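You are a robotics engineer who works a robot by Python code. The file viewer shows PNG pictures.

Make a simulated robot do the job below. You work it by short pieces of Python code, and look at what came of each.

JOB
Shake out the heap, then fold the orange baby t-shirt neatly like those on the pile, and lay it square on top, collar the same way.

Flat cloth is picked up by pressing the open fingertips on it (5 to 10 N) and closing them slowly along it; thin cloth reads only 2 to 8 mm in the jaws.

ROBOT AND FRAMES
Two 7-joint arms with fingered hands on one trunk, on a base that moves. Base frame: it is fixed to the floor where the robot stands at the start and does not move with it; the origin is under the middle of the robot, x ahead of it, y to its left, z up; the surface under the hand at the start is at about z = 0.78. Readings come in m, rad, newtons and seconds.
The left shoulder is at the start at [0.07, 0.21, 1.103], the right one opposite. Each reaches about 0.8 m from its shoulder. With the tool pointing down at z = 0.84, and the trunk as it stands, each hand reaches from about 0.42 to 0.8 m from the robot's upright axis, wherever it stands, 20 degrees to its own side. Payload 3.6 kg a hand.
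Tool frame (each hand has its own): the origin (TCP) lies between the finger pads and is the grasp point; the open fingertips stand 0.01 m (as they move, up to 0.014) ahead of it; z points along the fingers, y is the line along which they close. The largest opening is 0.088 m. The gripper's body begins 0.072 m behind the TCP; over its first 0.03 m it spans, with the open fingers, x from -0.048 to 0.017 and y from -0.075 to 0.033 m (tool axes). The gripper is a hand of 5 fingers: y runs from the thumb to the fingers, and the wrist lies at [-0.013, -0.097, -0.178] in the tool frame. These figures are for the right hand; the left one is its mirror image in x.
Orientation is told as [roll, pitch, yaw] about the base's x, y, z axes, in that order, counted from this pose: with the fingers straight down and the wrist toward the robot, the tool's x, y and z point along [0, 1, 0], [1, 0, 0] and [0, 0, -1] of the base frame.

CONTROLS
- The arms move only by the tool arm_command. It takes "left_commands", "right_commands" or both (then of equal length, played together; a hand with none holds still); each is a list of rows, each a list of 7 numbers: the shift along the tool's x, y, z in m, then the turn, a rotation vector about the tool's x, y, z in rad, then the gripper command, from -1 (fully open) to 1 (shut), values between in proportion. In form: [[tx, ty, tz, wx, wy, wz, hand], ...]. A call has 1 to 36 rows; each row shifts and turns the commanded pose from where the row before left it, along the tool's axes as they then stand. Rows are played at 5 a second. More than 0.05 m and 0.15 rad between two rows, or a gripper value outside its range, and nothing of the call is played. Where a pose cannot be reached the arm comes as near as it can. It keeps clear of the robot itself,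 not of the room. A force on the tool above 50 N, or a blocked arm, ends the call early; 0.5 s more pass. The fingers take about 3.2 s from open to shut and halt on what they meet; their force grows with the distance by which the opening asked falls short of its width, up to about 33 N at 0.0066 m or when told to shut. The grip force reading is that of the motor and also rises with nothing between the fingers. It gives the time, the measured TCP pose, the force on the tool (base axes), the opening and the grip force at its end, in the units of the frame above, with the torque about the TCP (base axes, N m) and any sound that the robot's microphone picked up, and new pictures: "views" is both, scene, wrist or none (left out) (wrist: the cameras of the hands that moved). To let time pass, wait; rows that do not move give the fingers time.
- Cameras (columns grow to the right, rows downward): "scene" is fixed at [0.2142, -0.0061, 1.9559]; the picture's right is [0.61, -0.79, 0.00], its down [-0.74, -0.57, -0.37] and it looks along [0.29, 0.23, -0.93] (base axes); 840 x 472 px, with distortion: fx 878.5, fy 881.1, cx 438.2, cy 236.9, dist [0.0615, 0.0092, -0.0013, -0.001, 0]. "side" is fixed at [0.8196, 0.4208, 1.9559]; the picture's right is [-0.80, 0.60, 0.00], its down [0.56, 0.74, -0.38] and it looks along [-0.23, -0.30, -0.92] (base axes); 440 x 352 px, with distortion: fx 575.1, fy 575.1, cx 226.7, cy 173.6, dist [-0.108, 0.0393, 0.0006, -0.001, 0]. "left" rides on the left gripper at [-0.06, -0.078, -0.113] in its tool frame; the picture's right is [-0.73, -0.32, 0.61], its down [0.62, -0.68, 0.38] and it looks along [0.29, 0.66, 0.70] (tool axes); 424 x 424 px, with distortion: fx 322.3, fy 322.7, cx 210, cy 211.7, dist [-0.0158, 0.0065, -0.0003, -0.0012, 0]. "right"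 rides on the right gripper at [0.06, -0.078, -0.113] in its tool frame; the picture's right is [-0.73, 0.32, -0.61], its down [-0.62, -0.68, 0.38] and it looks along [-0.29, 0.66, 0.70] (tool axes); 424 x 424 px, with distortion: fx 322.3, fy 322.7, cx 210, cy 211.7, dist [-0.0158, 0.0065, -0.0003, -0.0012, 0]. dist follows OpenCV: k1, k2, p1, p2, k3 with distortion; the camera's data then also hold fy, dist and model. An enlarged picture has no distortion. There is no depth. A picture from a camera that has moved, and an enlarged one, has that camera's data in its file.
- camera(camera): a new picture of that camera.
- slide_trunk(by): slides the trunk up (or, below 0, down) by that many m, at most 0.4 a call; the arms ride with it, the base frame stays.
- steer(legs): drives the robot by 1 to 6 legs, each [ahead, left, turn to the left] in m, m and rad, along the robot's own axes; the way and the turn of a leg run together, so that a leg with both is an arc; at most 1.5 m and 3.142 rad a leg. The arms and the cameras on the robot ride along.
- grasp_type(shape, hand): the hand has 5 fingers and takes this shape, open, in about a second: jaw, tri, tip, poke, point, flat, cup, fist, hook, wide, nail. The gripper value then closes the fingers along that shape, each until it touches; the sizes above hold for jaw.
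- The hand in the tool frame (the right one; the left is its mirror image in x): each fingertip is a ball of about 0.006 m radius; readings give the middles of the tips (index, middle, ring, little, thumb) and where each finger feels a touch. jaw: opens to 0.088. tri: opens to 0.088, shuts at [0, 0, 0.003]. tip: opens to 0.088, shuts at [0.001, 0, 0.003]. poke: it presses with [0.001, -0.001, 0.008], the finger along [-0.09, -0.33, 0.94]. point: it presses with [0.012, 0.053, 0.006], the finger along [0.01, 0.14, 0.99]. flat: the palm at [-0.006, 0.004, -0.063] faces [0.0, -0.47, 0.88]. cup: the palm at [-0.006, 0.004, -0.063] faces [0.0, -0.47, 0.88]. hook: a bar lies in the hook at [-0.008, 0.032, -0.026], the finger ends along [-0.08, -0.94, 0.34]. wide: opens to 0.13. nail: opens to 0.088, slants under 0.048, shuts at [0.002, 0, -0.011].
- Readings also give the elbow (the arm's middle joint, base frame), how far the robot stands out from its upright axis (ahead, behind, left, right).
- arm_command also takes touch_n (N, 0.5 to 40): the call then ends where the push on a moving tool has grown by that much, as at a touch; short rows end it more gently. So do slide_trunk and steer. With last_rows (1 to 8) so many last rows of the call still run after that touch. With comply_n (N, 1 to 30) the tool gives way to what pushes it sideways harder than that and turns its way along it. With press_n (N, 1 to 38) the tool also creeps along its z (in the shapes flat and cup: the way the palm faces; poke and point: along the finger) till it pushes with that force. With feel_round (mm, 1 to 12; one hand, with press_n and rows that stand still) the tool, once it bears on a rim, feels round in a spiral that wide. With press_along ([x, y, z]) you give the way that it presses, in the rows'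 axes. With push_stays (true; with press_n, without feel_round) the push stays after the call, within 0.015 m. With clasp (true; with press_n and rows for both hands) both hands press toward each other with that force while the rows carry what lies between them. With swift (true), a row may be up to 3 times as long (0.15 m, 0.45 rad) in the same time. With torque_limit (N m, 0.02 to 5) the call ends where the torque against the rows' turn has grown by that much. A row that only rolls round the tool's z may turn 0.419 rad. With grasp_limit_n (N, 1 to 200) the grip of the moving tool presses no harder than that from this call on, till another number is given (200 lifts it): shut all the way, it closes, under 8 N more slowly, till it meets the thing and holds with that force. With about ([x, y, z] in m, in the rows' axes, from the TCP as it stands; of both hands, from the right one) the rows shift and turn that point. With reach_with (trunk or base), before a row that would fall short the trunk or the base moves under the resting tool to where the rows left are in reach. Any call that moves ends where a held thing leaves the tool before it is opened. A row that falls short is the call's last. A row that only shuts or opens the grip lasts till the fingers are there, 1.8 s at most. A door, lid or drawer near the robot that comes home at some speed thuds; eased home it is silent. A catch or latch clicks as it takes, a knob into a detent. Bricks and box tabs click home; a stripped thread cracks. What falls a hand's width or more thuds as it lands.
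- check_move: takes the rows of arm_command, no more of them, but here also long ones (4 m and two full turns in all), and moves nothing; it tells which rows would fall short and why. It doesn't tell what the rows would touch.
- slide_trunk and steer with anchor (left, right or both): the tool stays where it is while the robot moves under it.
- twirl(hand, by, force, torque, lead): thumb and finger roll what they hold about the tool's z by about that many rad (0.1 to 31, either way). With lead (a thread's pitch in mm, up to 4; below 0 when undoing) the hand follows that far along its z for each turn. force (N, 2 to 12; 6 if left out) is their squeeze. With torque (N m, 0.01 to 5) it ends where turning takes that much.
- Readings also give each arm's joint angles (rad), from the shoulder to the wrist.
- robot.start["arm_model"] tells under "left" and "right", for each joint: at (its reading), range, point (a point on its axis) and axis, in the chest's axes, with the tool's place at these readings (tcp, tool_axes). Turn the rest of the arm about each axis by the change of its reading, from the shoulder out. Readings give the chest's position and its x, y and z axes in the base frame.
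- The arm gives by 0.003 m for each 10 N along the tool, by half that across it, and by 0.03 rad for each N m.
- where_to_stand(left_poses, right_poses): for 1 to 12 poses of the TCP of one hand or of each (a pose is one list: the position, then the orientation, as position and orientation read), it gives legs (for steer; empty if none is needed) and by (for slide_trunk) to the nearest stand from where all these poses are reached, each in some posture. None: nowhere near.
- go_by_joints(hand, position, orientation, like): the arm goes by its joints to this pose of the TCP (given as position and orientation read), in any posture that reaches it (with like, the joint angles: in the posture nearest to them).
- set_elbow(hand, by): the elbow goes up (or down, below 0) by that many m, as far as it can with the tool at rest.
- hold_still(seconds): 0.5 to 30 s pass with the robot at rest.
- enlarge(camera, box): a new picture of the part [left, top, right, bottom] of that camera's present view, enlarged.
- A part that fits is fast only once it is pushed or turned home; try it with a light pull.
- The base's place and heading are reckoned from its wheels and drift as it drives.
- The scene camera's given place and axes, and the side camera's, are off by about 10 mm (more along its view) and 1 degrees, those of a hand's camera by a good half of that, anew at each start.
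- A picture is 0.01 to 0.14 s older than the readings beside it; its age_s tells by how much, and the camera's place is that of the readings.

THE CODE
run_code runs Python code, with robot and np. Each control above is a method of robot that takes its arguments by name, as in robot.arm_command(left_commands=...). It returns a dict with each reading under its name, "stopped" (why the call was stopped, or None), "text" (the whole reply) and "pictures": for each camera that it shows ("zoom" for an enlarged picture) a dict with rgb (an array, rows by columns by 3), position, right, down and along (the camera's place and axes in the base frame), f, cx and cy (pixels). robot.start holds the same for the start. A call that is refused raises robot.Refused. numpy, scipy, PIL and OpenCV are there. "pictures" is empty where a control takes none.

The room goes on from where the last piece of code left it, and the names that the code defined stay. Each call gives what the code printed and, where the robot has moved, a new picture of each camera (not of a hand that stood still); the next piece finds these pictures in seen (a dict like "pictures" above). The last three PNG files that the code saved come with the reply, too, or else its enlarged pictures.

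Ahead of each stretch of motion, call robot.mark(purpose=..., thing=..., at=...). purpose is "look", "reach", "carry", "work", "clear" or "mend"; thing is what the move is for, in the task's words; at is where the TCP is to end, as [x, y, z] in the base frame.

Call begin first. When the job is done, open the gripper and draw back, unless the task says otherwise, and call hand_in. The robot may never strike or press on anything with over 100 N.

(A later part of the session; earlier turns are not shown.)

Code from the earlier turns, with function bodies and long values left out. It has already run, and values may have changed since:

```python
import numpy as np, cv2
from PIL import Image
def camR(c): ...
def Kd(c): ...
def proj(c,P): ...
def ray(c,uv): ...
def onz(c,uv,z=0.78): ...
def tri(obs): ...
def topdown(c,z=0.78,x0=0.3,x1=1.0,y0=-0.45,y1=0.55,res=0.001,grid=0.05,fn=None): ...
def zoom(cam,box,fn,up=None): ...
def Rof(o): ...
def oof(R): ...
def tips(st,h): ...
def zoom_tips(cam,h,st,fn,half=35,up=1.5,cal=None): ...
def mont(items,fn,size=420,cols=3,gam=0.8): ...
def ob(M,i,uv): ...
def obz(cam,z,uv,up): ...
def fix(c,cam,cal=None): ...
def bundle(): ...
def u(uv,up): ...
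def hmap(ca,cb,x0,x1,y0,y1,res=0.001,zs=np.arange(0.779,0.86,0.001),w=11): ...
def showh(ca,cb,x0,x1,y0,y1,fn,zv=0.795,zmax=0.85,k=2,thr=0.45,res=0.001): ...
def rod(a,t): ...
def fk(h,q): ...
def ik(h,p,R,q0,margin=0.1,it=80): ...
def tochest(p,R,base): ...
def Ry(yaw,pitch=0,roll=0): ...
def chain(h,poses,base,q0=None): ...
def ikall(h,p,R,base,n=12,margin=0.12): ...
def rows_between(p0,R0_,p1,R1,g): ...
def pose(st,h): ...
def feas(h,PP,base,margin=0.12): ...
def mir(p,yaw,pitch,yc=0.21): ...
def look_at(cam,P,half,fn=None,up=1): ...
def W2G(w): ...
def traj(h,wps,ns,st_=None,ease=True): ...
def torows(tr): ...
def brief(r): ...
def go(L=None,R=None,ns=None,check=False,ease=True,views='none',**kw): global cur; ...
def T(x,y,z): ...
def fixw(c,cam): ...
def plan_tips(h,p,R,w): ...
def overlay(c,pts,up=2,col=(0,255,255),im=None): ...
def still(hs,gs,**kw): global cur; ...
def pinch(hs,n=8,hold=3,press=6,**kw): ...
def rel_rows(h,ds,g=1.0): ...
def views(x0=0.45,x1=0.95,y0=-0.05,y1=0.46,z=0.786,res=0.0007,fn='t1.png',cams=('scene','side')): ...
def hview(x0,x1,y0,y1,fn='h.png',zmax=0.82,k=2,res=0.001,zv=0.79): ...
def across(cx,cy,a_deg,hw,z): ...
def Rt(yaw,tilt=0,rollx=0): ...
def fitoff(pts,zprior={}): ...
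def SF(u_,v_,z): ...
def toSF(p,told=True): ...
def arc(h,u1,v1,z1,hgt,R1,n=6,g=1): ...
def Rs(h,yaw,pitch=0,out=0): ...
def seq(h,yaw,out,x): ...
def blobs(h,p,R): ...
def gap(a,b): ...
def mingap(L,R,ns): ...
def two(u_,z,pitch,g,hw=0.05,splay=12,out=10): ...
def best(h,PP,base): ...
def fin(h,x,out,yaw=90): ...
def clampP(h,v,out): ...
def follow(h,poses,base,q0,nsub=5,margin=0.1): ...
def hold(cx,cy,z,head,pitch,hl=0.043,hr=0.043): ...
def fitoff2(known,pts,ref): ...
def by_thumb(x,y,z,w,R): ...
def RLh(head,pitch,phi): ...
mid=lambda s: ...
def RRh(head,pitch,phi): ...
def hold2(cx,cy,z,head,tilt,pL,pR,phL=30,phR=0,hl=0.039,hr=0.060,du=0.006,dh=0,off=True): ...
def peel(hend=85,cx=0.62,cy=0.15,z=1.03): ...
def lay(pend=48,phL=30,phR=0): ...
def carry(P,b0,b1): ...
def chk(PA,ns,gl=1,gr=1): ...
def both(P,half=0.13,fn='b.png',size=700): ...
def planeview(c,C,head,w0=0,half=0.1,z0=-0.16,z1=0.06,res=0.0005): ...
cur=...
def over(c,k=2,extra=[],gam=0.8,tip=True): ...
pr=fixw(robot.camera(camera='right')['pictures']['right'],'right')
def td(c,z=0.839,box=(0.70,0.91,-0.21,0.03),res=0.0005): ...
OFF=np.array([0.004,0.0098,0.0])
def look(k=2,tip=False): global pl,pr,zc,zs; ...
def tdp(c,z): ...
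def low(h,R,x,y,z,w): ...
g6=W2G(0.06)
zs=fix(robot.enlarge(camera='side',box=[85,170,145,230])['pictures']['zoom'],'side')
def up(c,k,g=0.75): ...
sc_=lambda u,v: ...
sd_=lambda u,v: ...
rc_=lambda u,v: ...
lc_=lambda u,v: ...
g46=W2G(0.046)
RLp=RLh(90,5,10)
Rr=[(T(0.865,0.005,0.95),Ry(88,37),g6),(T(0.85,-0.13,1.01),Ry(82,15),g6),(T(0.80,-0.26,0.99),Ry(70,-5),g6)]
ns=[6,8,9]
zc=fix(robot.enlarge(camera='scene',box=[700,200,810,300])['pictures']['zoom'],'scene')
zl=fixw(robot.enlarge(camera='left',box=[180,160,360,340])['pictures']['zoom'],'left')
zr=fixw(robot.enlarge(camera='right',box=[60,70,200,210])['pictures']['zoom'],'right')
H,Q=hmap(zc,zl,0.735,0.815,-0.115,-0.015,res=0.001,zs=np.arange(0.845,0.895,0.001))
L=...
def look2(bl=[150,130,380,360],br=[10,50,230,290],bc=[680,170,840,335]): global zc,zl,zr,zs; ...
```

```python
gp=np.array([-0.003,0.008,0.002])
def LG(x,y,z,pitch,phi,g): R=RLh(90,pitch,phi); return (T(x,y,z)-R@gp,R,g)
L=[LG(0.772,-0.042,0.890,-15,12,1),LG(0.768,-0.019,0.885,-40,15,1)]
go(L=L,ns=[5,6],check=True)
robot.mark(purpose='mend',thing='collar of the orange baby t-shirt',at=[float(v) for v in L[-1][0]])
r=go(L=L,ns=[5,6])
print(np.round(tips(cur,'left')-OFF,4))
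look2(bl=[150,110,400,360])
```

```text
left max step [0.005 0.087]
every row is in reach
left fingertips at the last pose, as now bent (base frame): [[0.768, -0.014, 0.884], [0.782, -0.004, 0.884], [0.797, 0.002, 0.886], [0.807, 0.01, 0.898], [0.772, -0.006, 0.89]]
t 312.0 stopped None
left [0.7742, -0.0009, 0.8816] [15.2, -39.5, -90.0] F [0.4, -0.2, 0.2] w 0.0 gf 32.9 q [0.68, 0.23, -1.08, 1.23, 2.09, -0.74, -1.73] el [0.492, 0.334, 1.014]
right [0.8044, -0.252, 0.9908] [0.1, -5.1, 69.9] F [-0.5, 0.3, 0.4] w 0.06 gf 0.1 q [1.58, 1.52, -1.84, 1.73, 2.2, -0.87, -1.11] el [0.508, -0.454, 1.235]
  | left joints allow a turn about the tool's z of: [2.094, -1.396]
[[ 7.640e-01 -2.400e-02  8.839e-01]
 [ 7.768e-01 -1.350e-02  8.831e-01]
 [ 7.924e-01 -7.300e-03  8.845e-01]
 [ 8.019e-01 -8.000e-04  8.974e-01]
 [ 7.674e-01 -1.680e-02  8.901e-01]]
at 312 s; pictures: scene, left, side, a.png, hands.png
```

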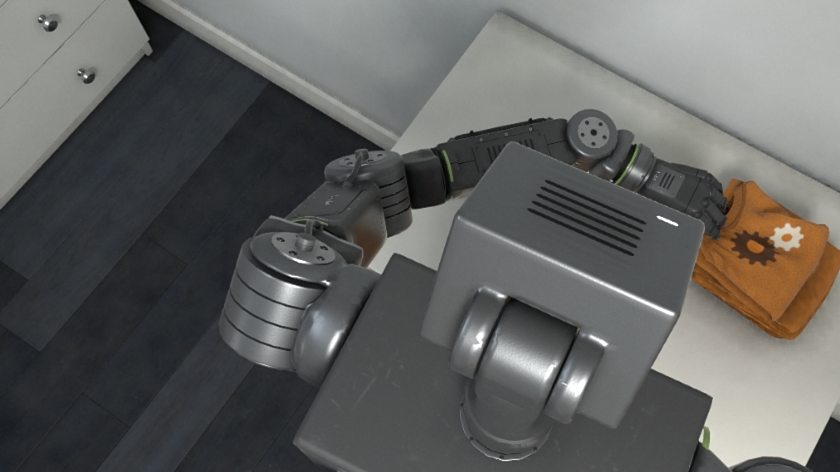

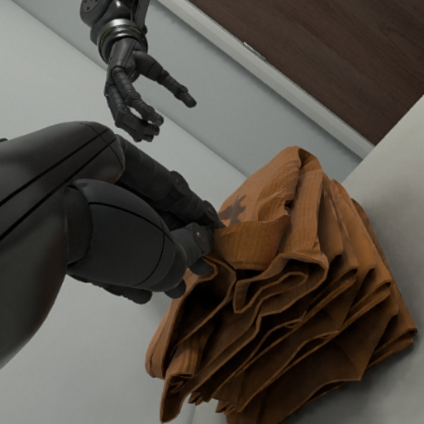

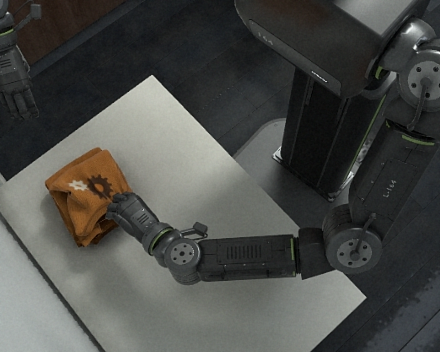

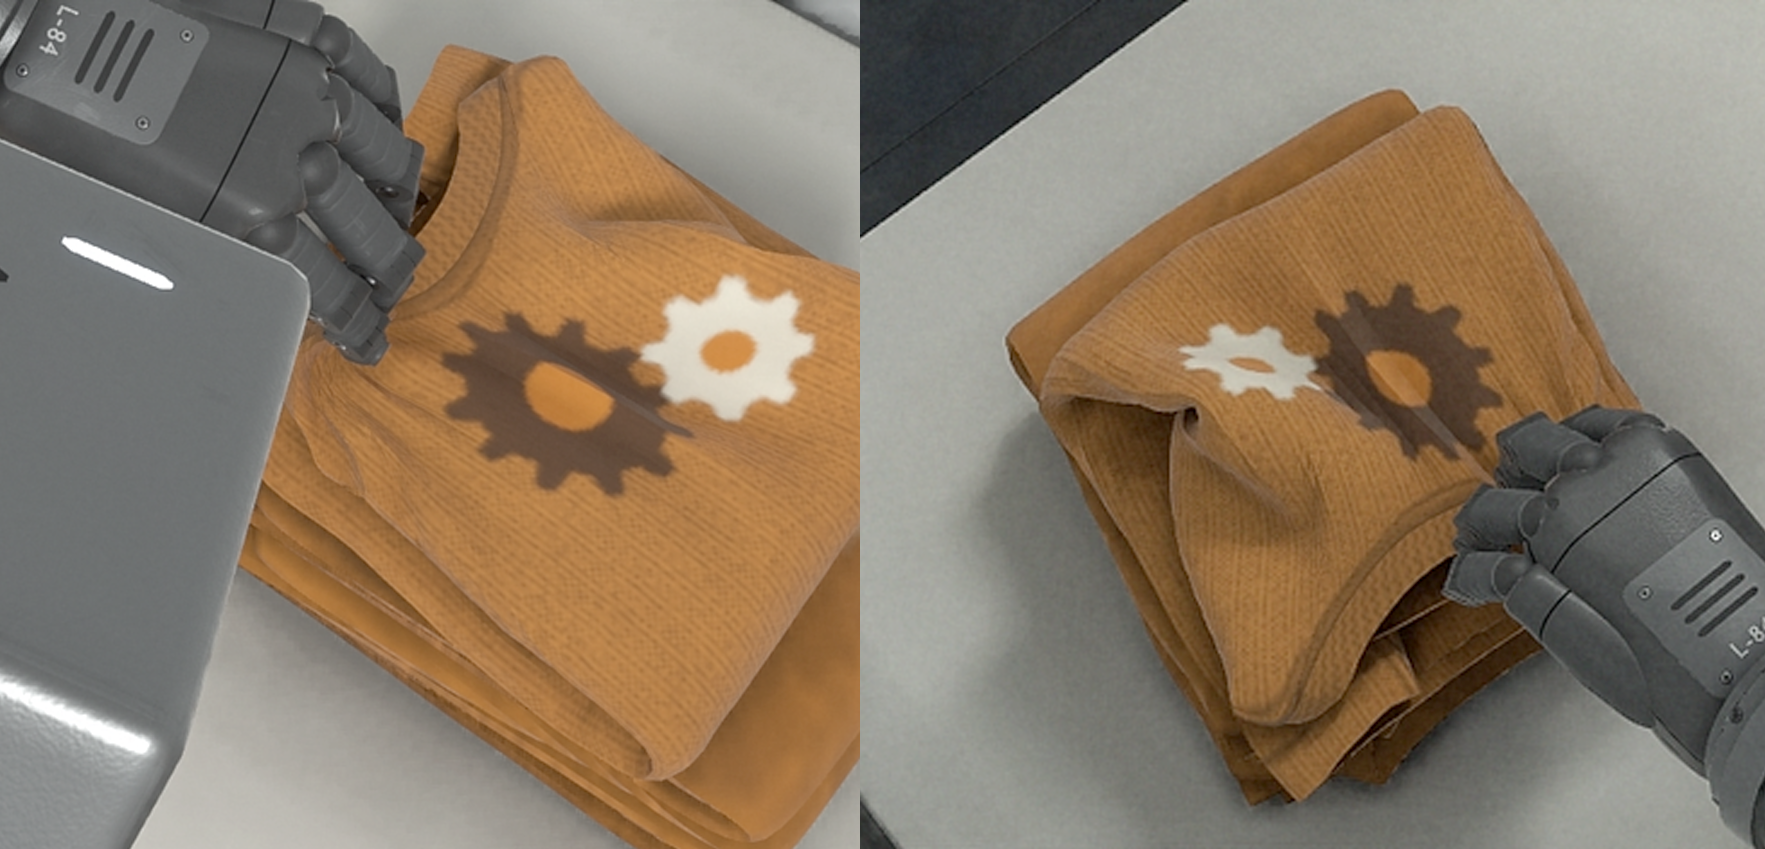

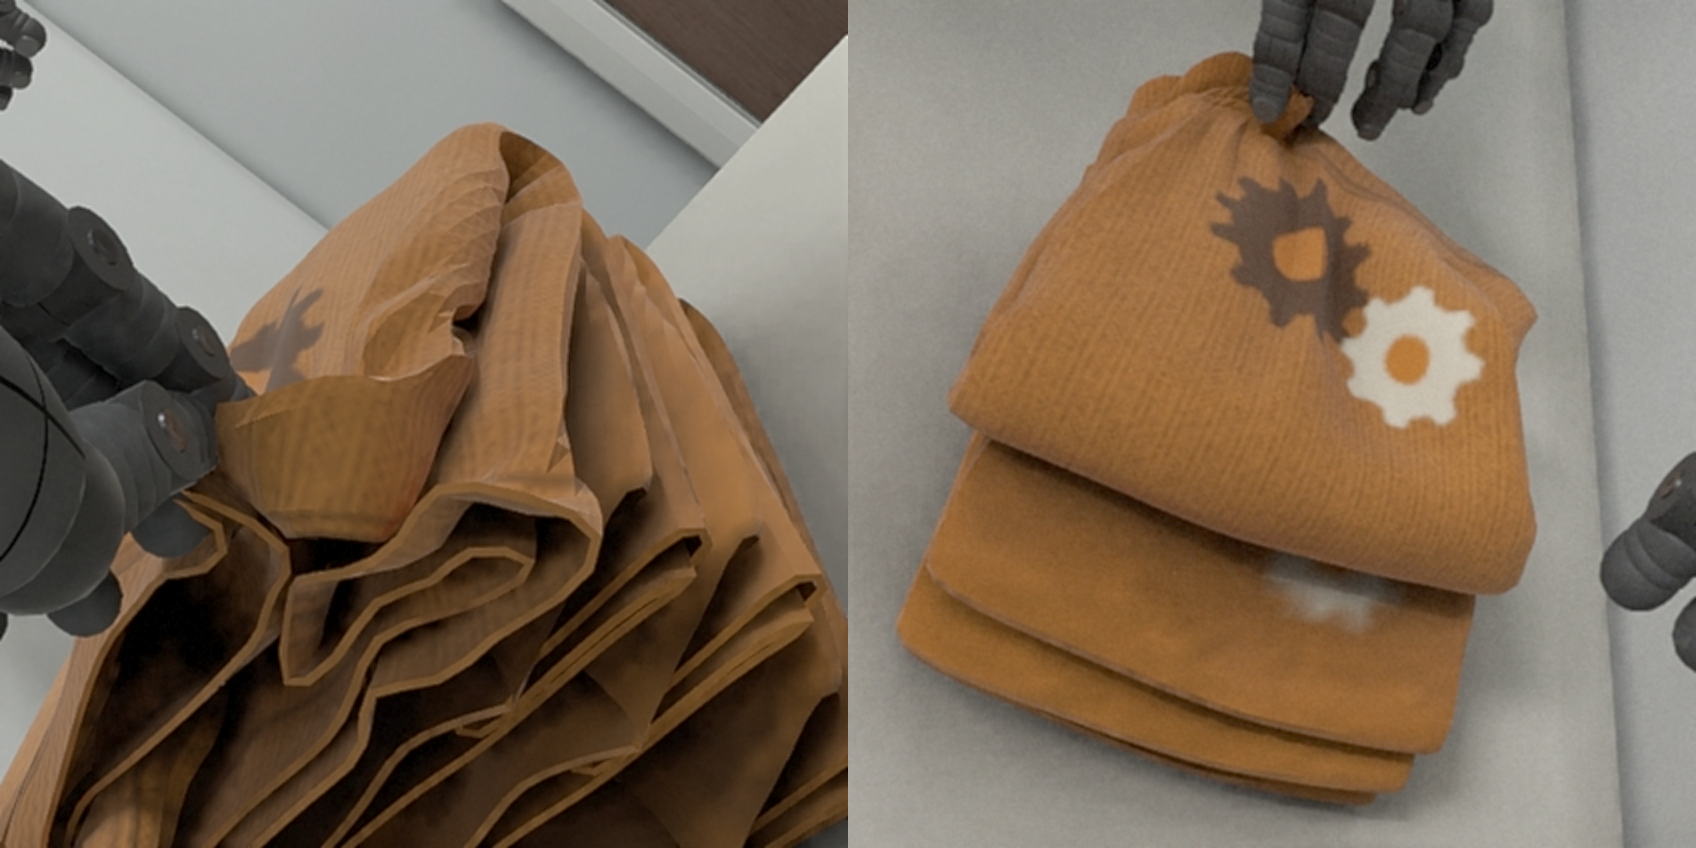

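```python
zc2=fix(robot.enlarge(camera='scene',box=[680,170,840,335])['pictures']['zoom'],'scene')
Image.fromarray(np.vstack([np.hstack([tdp(c,z) for c in(zc,zs,zr)]) for z in(0.856,0.876)])).save('b.png')
def htab(ca,cb,x0=0.72,x1=0.89,y0=-0.185,y1=0.015,thr=0.45):
    H,Q=hmap(ca,cb,x0,x1,y0,y1,res=0.001,zs=np.arange(0.835,0.905,0.001))
    print('   y ',' '.join('%4d'%round((y1-j*0.001)*1000) for j in range(5,H.shape[1],10)))
    for i in range(5,H.shape[0],10): print('%.3f'%(x1-i*0.001),' '.join(('%4d'%round(H[i,j]*1000-839) if Q[i,j]>thr else '   -') for j in range(5,H.shape[1],10)))
    return H,Q
H,Q=htab(zc,zs)
```

```text
y    10    0  -10  -20  -30  -40  -50  -60  -70  -80  -90 -100 -110 -120 -130 -140 -150 -160 -170 -180
0.885    3   -4   -4   12    7    1    0    8    6    4    6   39    9   12    6   -1   -3   -4   -4    -
0.875    2    -    -    -    -    -    -    -    7    5    6   10   15   31   24   10   -2   -3   -3   -4
0.865    -   54   57   16    -    -    -    -    -   66   65   41   34   33    -    -   45   -3   -3   -3
0.855    -    -   21   30   15    -    -    -    -   33   65   48    -    -    -    -   51   49   -3   -4
0.845    -    -   24   40   36   37   38   52    -    -    -    -    -    -    -   62   66   18   -3   -4
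0.835   56   38   28   43   39   40   42   49   55   65   65   64   51   51   45   40   36   25    0   -4
0.825    -   34   36   38   44   44   46   50   62   65   64   64   51   50   48   39   37   25    4   -4
0.815    -    -   40   40   46   38   54   58   61   60    -    -   44   44   46   39   34   26   13   19
0.805   26    -   41   41   45   46   47   49   46   47   40   41   42   44   45   38   34   28   12   17
0.795    -    -    -   41   44   44   45   46   45   45   42   44   43   47   46   35   33   30   11   20
0.785   24    -    -   62   10   43   44   45   44   44   45   46   48   47    -   33   30   26   12   19
0.775    -   48   40   12    -   40   40   40   41   42   44   44   44   44    -   31   28   25   11   20
0.765   53   63   56   40   40   58   40   40   42   44   44   44   44   44    -   30   27   29    7   18
0.755    -    -   52    -   59   38   38   40   41   43   43    -    -    -    -   29   27   29   12   13
0.745    -    -    -   62   41   39   39   39   38   38   -4    -   39   39    -   28   27   22    -   10
0.735    -    -    -    -   65   65    -   27    -   -1    -    -    -    -    -    -    -   17    -   30
0.725    -    -    -    -    -   -4   -3   62   27   25   20   18   16   15    -    -    -    -   31   31
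at 312 s; pictures: b.png
```

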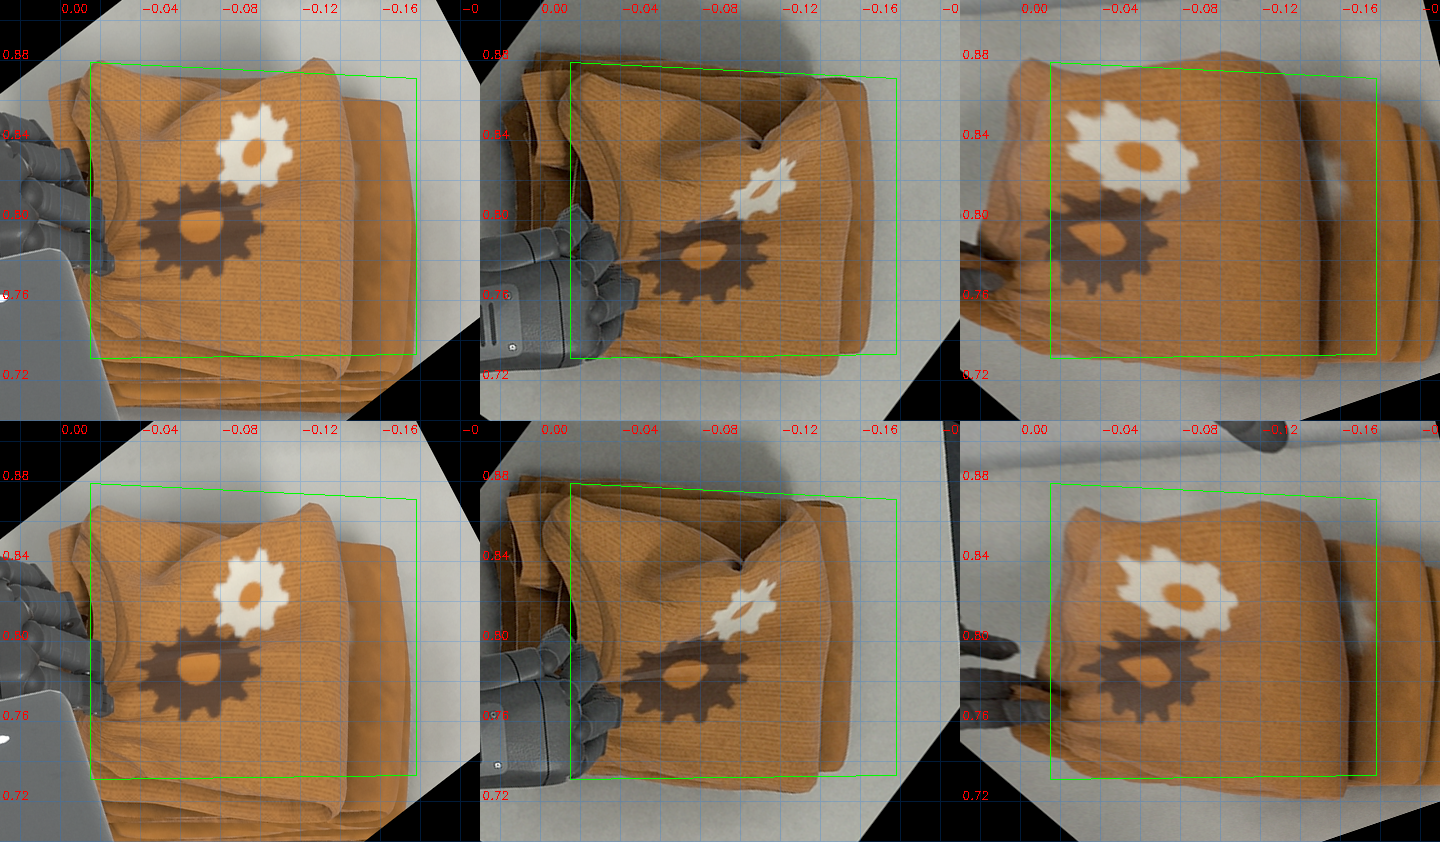

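```python
RRc=Ry(90,-36)
def rthumb(x,y,z,w,R=None,g=None):
    R=RRc if R is None else R
    return (T(x,y,z)+(w/2+0.006)*R[:,1]-0.003*R[:,2],R,W2G(w) if g is None else g)
Rr=[(T(0.799,-0.185,0.925),Ry(86,-28),g6),rthumb(0.799,-0.168,0.852,0.06)]
R2=Rr+[rthumb(0.799,-0.145,0.851,0.035),rthumb(0.799,-0.128,0.851,0.002,g=1),rthumb(0.799,-0.158,0.852,0.002,g=1)]
print([np.round(w[0]-OFF,3) for w in R2])
go(R=R2,ns=[7,7,5,7,5],check=True)
PLq=pose(cur,'left')[:2]; print([round(gap(PLq,w[:2]),3) for w in R2])
for w in R2:
    B,rb=blobs('right',w[0]-OFF,w[1]); print(np.round(np.c_[B[:,1],B[:,2]-rb],3).T.tolist())
```

```text
[array([ 0.799, -0.185,  0.925]), array([ 0.799, -0.141,  0.876]), array([ 0.799, -0.128,  0.867]), array([ 0.799, -0.124,  0.858]), array([ 0.799, -0.154,  0.859])]
right max step [0.017 0.086]
every row is in reach
right fingertips at the last pose, as now bent (base frame): [[0.798, -0.112, 0.877], [0.813, -0.112, 0.877], [0.826, -0.114, 0.879], [0.839, -0.12, 0.889], [0.803, -0.171, 0.835]]
[np.float64(0.139), np.float64(0.095), np.float64(0.083), np.float64(0.081), np.float64(0.109)]
[[-0.313, -0.331, -0.262, -0.205, -0.207, -0.264, -0.315, -0.355, -0.404, -0.172, -0.174, -0.228], [0.967, 0.998, 0.953, 0.97, 0.97, 0.973, 0.98, 0.992, 1.005, 0.942, 0.942, 0.917]]
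[[-0.281, -0.3, -0.224, -0.169, -0.169, -0.23, -0.282, -0.324, -0.376, -0.132, -0.132, -0.184], [0.899, 0.927, 0.892, 0.917, 0.917, 0.912, 0.912, 0.918, 0.924, 0.894, 0.894, 0.861]]
[[-0.268, -0.287, -0.211, -0.156, -0.156, -0.217, -0.27, -0.311, -0.363, -0.119, -0.119, -0.171], [0.891, 0.918, 0.884, 0.909, 0.909, 0.904, 0.903, 0.909, 0.915, 0.886, 0.886, 0.853]]
[[-0.265, -0.284, -0.208, -0.153, -0.153, -0.213, -0.266, -0.307, -0.36, -0.116, -0.116, -0.167], [0.881, 0.909, 0.874, 0.899, 0.899, 0.894, 0.894, 0.9, 0.906, 0.876, 0.876, 0.843]]
[[-0.295, -0.314, -0.238, -0.183, -0.183, -0.243, -0.296, -0.337, -0.39, -0.146, -0.146, -0.197], [0.882, 0.91, 0.875, 0.9, 0.9, 0.895, 0.895, 0.901, 0.907, 0.877, 0.877, 0.844]]
at 312 s; pictures: scene, side
```

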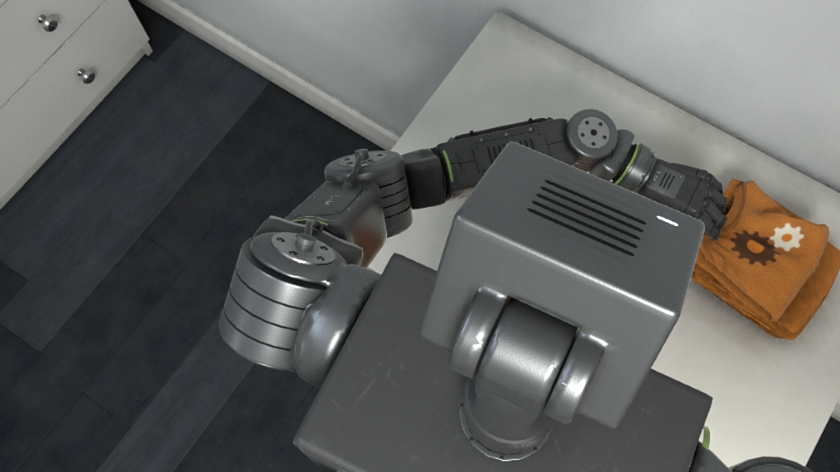

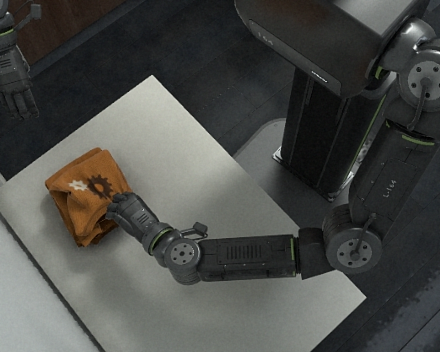

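```python
robot.mark(purpose='mend',thing='fold of the orange baby t-shirt',at=[float(v) for v in Rr[-1][0]])
r=go(R=Rr,ns=[7,7])
print(np.round(tips(cur,'right')-OFF,4),cur['right_touch'])
look2(bl=[150,60,400,310],br=[0,60,330,420])
```

```text
t 316.3 stopped None
left [0.7742, -0.001, 0.8816] [15.2, -39.4, -90.0] F [0.1, -0.4, 0.2] w 0.0 gf 32.8 q [0.68, 0.23, -1.08, 1.23, 2.09, -0.74, -1.73] el [0.492, 0.334, 1.014]
right [0.8023, -0.1295, 0.8747] [0.3, -35.8, 89.9] F [0.7, -0.2, -0.6] w 0.06 gf 0.1 q [0.73, 1.06, -1.26, 1.24, 2.82, -1.07, -2.02] el [0.575, -0.385, 1.119]
  | right joints allow a turn about the tool's z of: [1.222, -0.524]
[[ 0.7932 -0.1083  0.893 ]
 [ 0.8089 -0.1082  0.8938]
 [ 0.8214 -0.1103  0.8962]
 [ 0.834  -0.1154  0.9046]
 [ 0.7985 -0.166   0.8509]] [None, None, [-0.0266, 0.0008, 0.0065], None, None]
at 316 s; pictures: scene, right, side, a.png, hands.png
```

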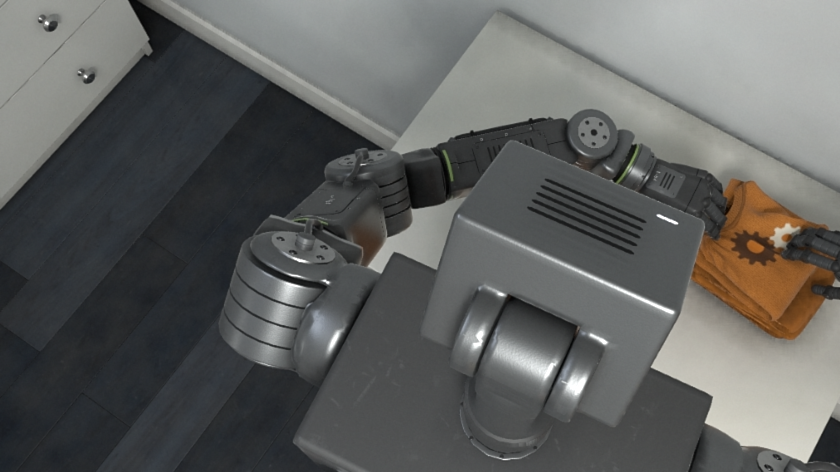

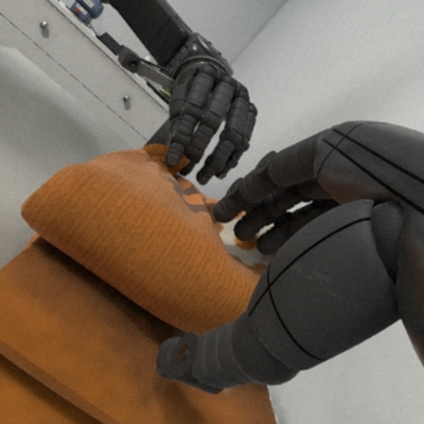

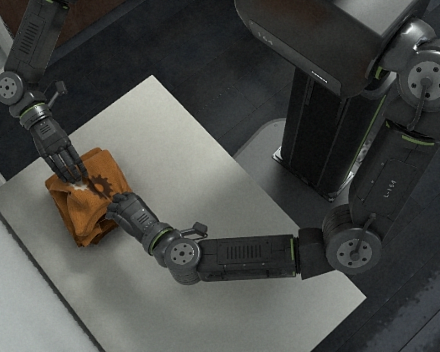

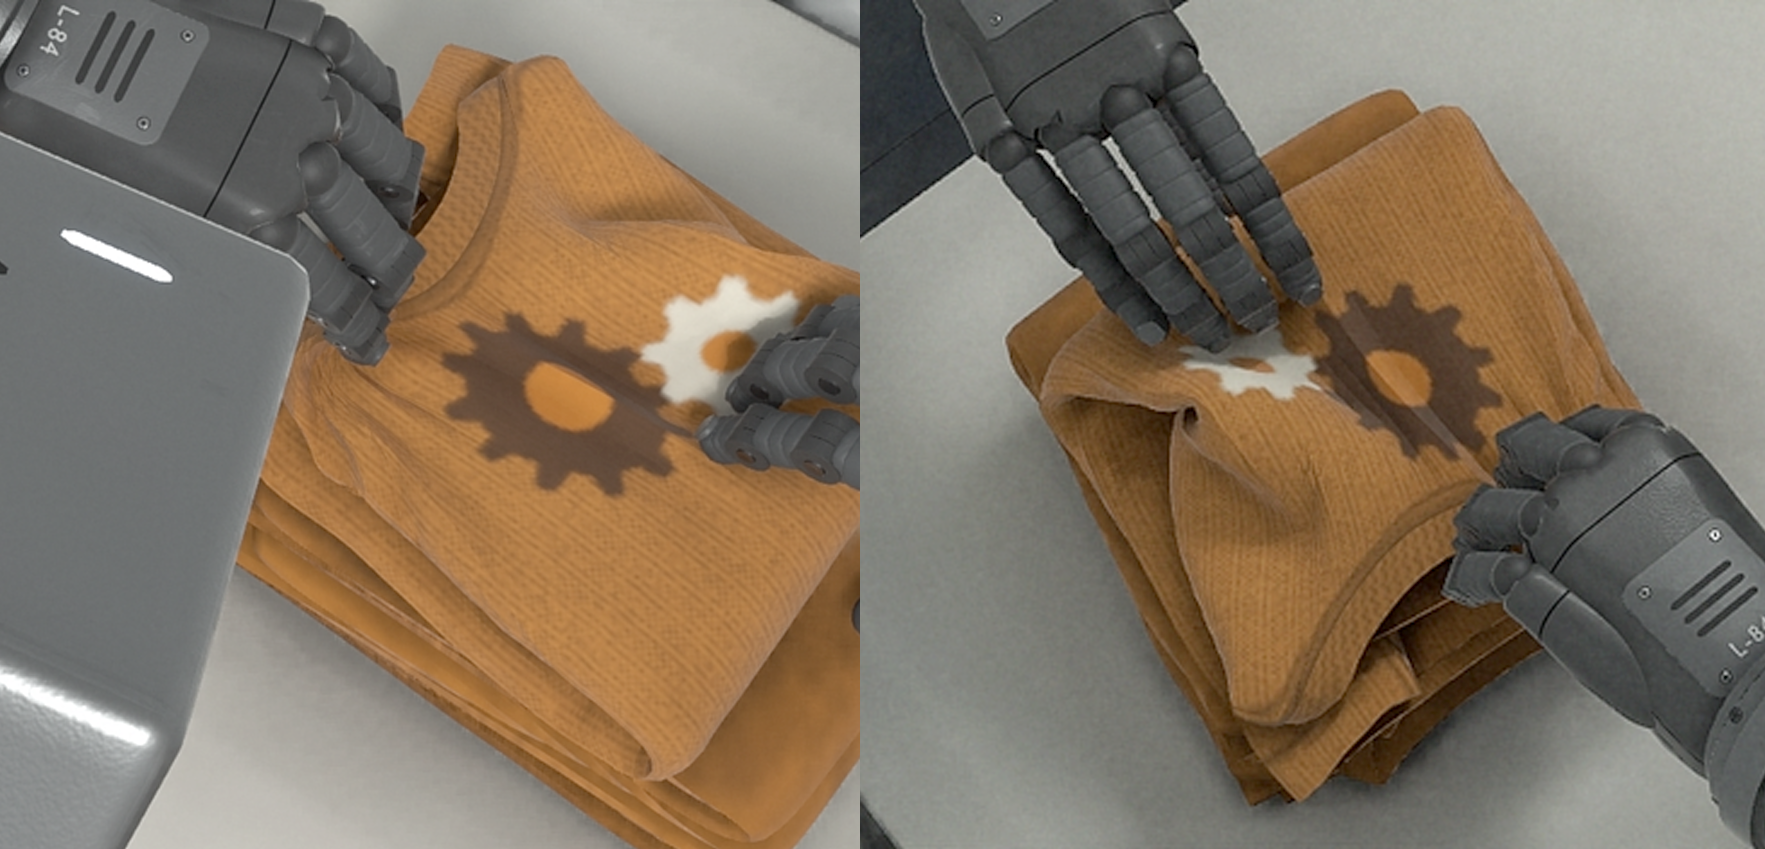

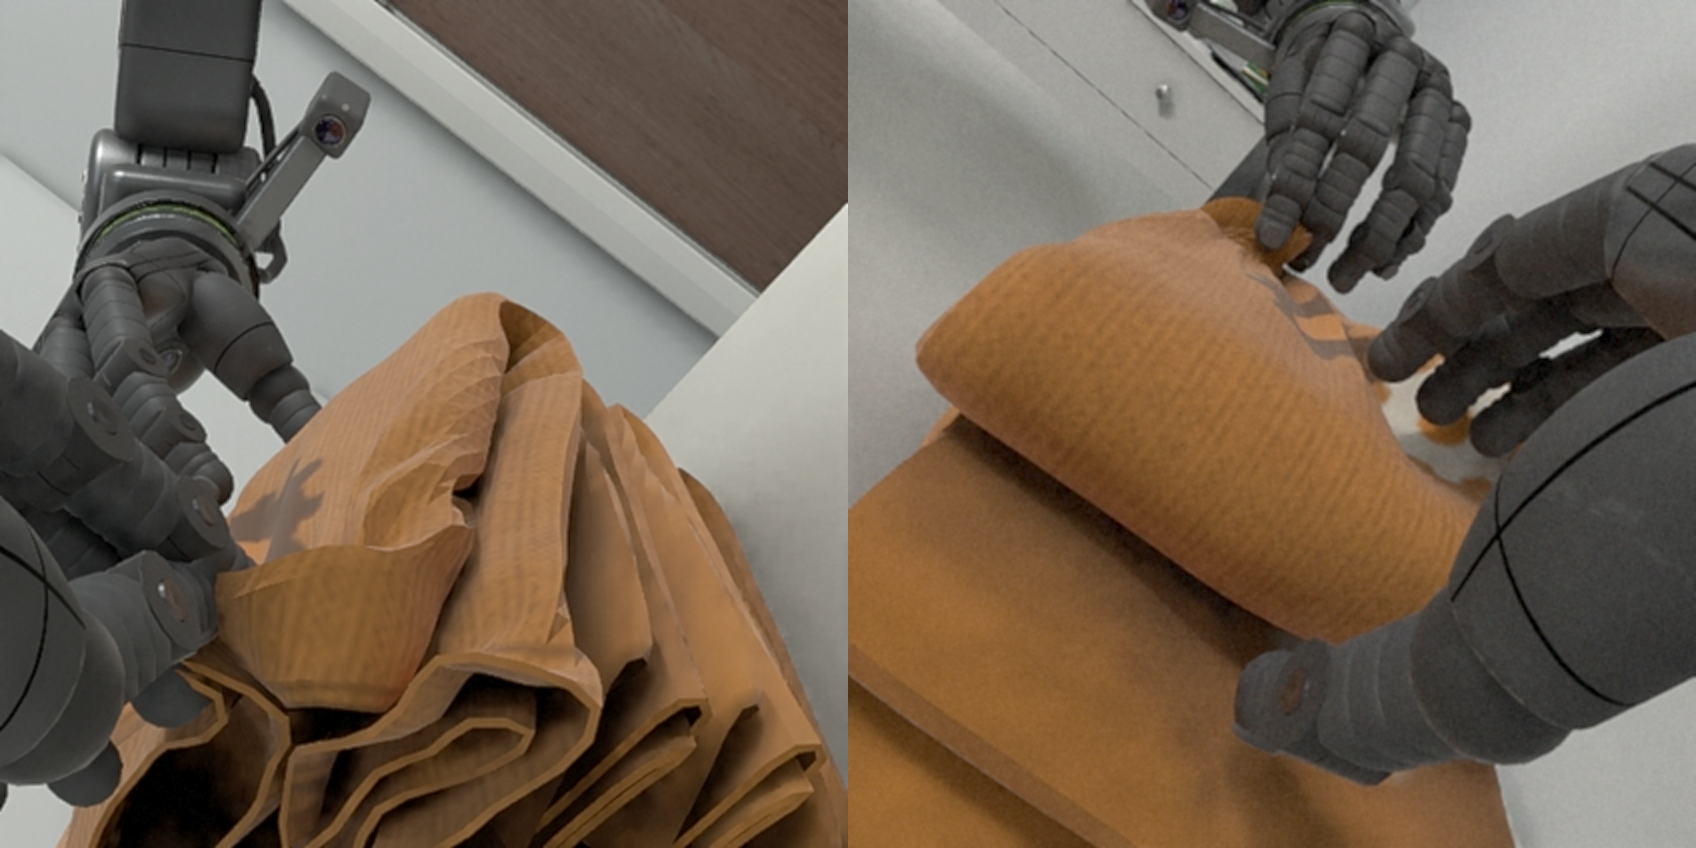

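```python
Rr=[rthumb(0.799,-0.146,0.850,0.035),rthumb(0.799,-0.131,0.851,0.004,g=1),rthumb(0.799,-0.131,0.851,0.004,g=1)]
robot.mark(purpose='mend',thing='fold of the orange baby t-shirt',at=[float(v) for v in Rr[-1][0]])
r=go(R=Rr,ns=[6,8,3])
print(np.round(tips(cur,'right')-OFF,4),r.get('right_touch'))
look2(bl=[150,60,400,310],br=[0,60,330,420])
```

```text
t 320.8 stopped None
left [0.7742, -0.001, 0.8816] [15.2, -39.4, -90.0] F [0.5, -0.6, 0.2] w 0.0 gf 32.8 q [0.68, 0.23, -1.08, 1.24, 2.09, -0.74, -1.73] el [0.492, 0.334, 1.014]
right [0.8034, -0.1164, 0.8591] [0.0, -36.1, 90.2] F [0.0, 1.2, 0.5] w 0.0057 gf 33.1 q [0.51, 0.94, -0.89, 1.2, 2.56, -1.12, -1.91] el [0.561, -0.369, 1.078]
  | right joints allow a turn about the tool's z of: [1.396, -0.524]
[[ 0.7946 -0.1129  0.8629]
 [ 0.8103 -0.115   0.8635]
 [ 0.8217 -0.1183  0.863 ]
 [ 0.8358 -0.1259  0.872 ]
 [ 0.7985 -0.1268  0.8585]] None
at 321 s; pictures: scene, right, side, a.png, hands.png
```

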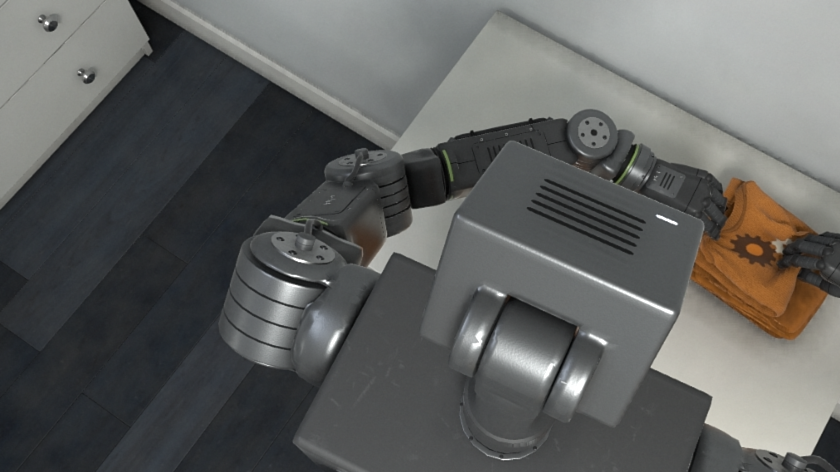

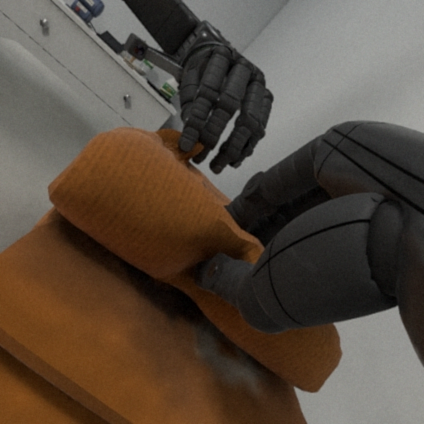

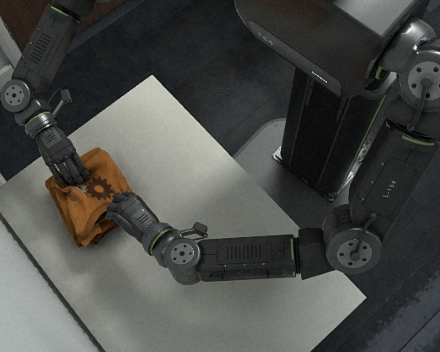

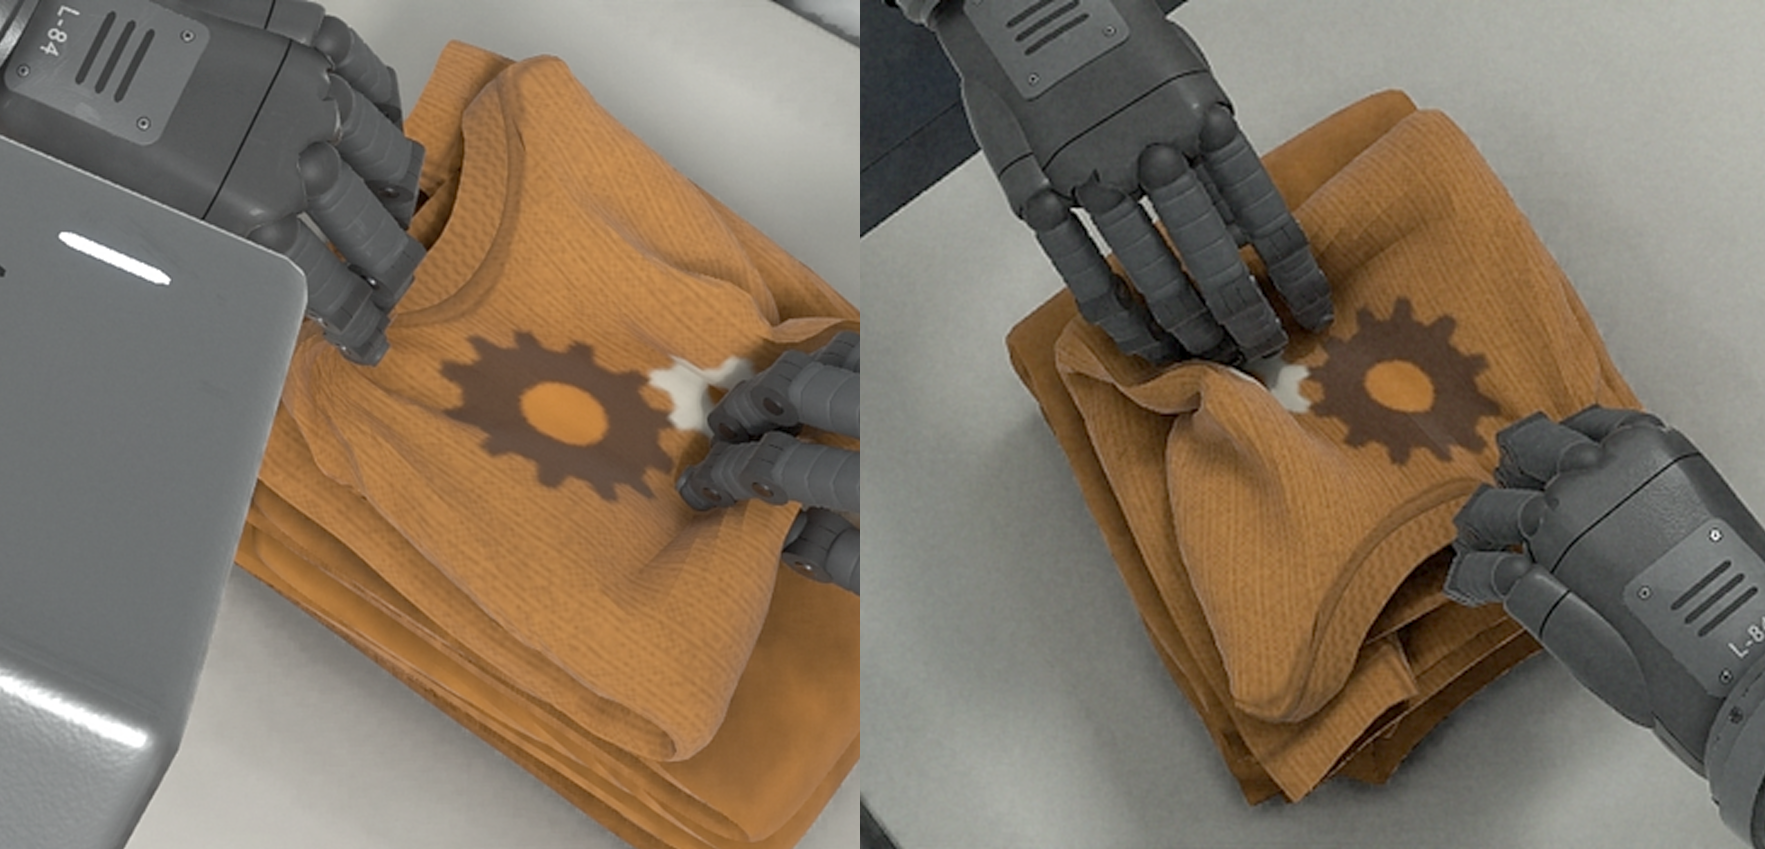

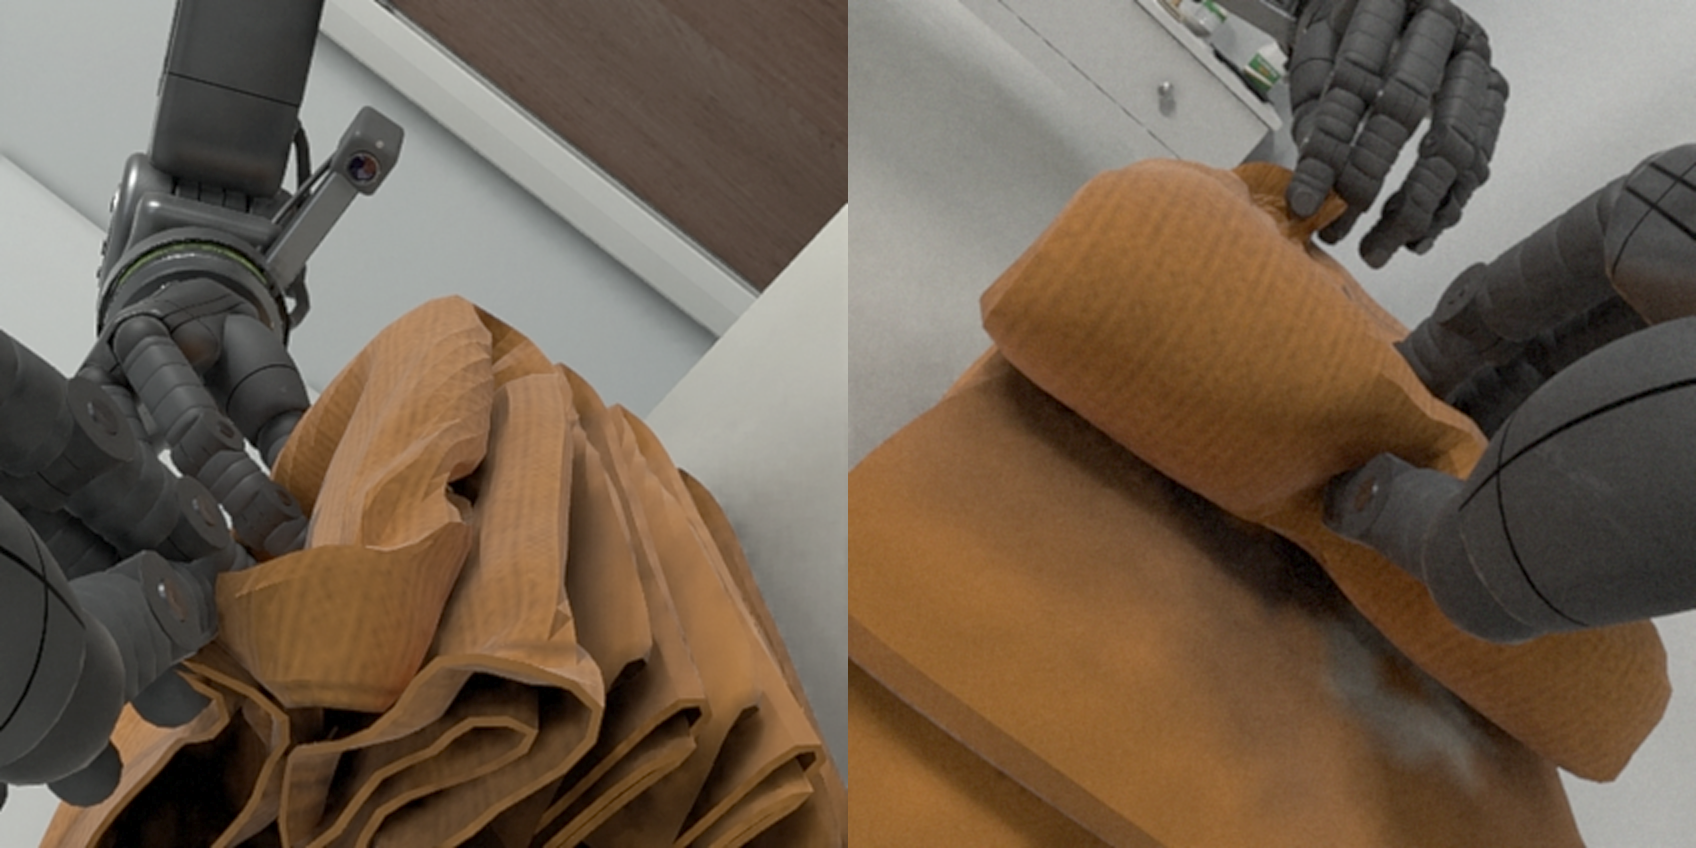

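```python
pLq,RLq=pose(cur,'left')[:2]; pRq,RRq=pose(cur,'right')[:2]
L=[(pLq+[0,0.004,0.0],RLq,W2G(0.02)),(pLq+[0,0.010,-0.004],RLq,W2G(0.03))]
Rr=[(pRq,RRq,1),(pRq+[0.001,-0.018,0.001],RRq,1)]
robot.mark(purpose='mend',thing='orange baby t-shirt',at=[float(v) for v in Rr[-1][0]])
r=go(L=L,R=Rr,ns=[6,6])
print(np.round(tips(cur,'left')-OFF,4))
look2(bl=[150,90,400,340],br=[0,60,330,420])
```

```text
t 325.1 stopped None
left [0.7745, 0.0096, 0.8781] [15.1, -39.5, -89.9] F [0.3, 0.0, 0.2] w 0.0294 gf 0.0 q [0.67, 0.25, -1.06, 1.23, 2.09, -0.76, -1.75] el [0.489, 0.338, 1.013]
right [0.8043, -0.1341, 0.8597] [0.0, -36.2, 90.2] F [0.0, 1.4, -0.3] w 0.0054 gf 32.7 q [0.51, 0.95, -0.87, 1.16, 2.57, -1.17, -1.93] el [0.56, -0.372, 1.08]
  | left joints allow a turn about the tool's z of: [2.094, -1.396]
  | right joints allow a turn about the tool's z of: [1.396, -0.349]
[[ 0.7665 -0.0189  0.8883]
 [ 0.7793 -0.018   0.8914]
 [ 0.7927 -0.0126  0.8961]
 [ 0.8023 -0.0053  0.9073]
 [ 0.7719  0.0145  0.8621]]
at 325 s; pictures: scene, right, left, side, a.png, hands.png
```

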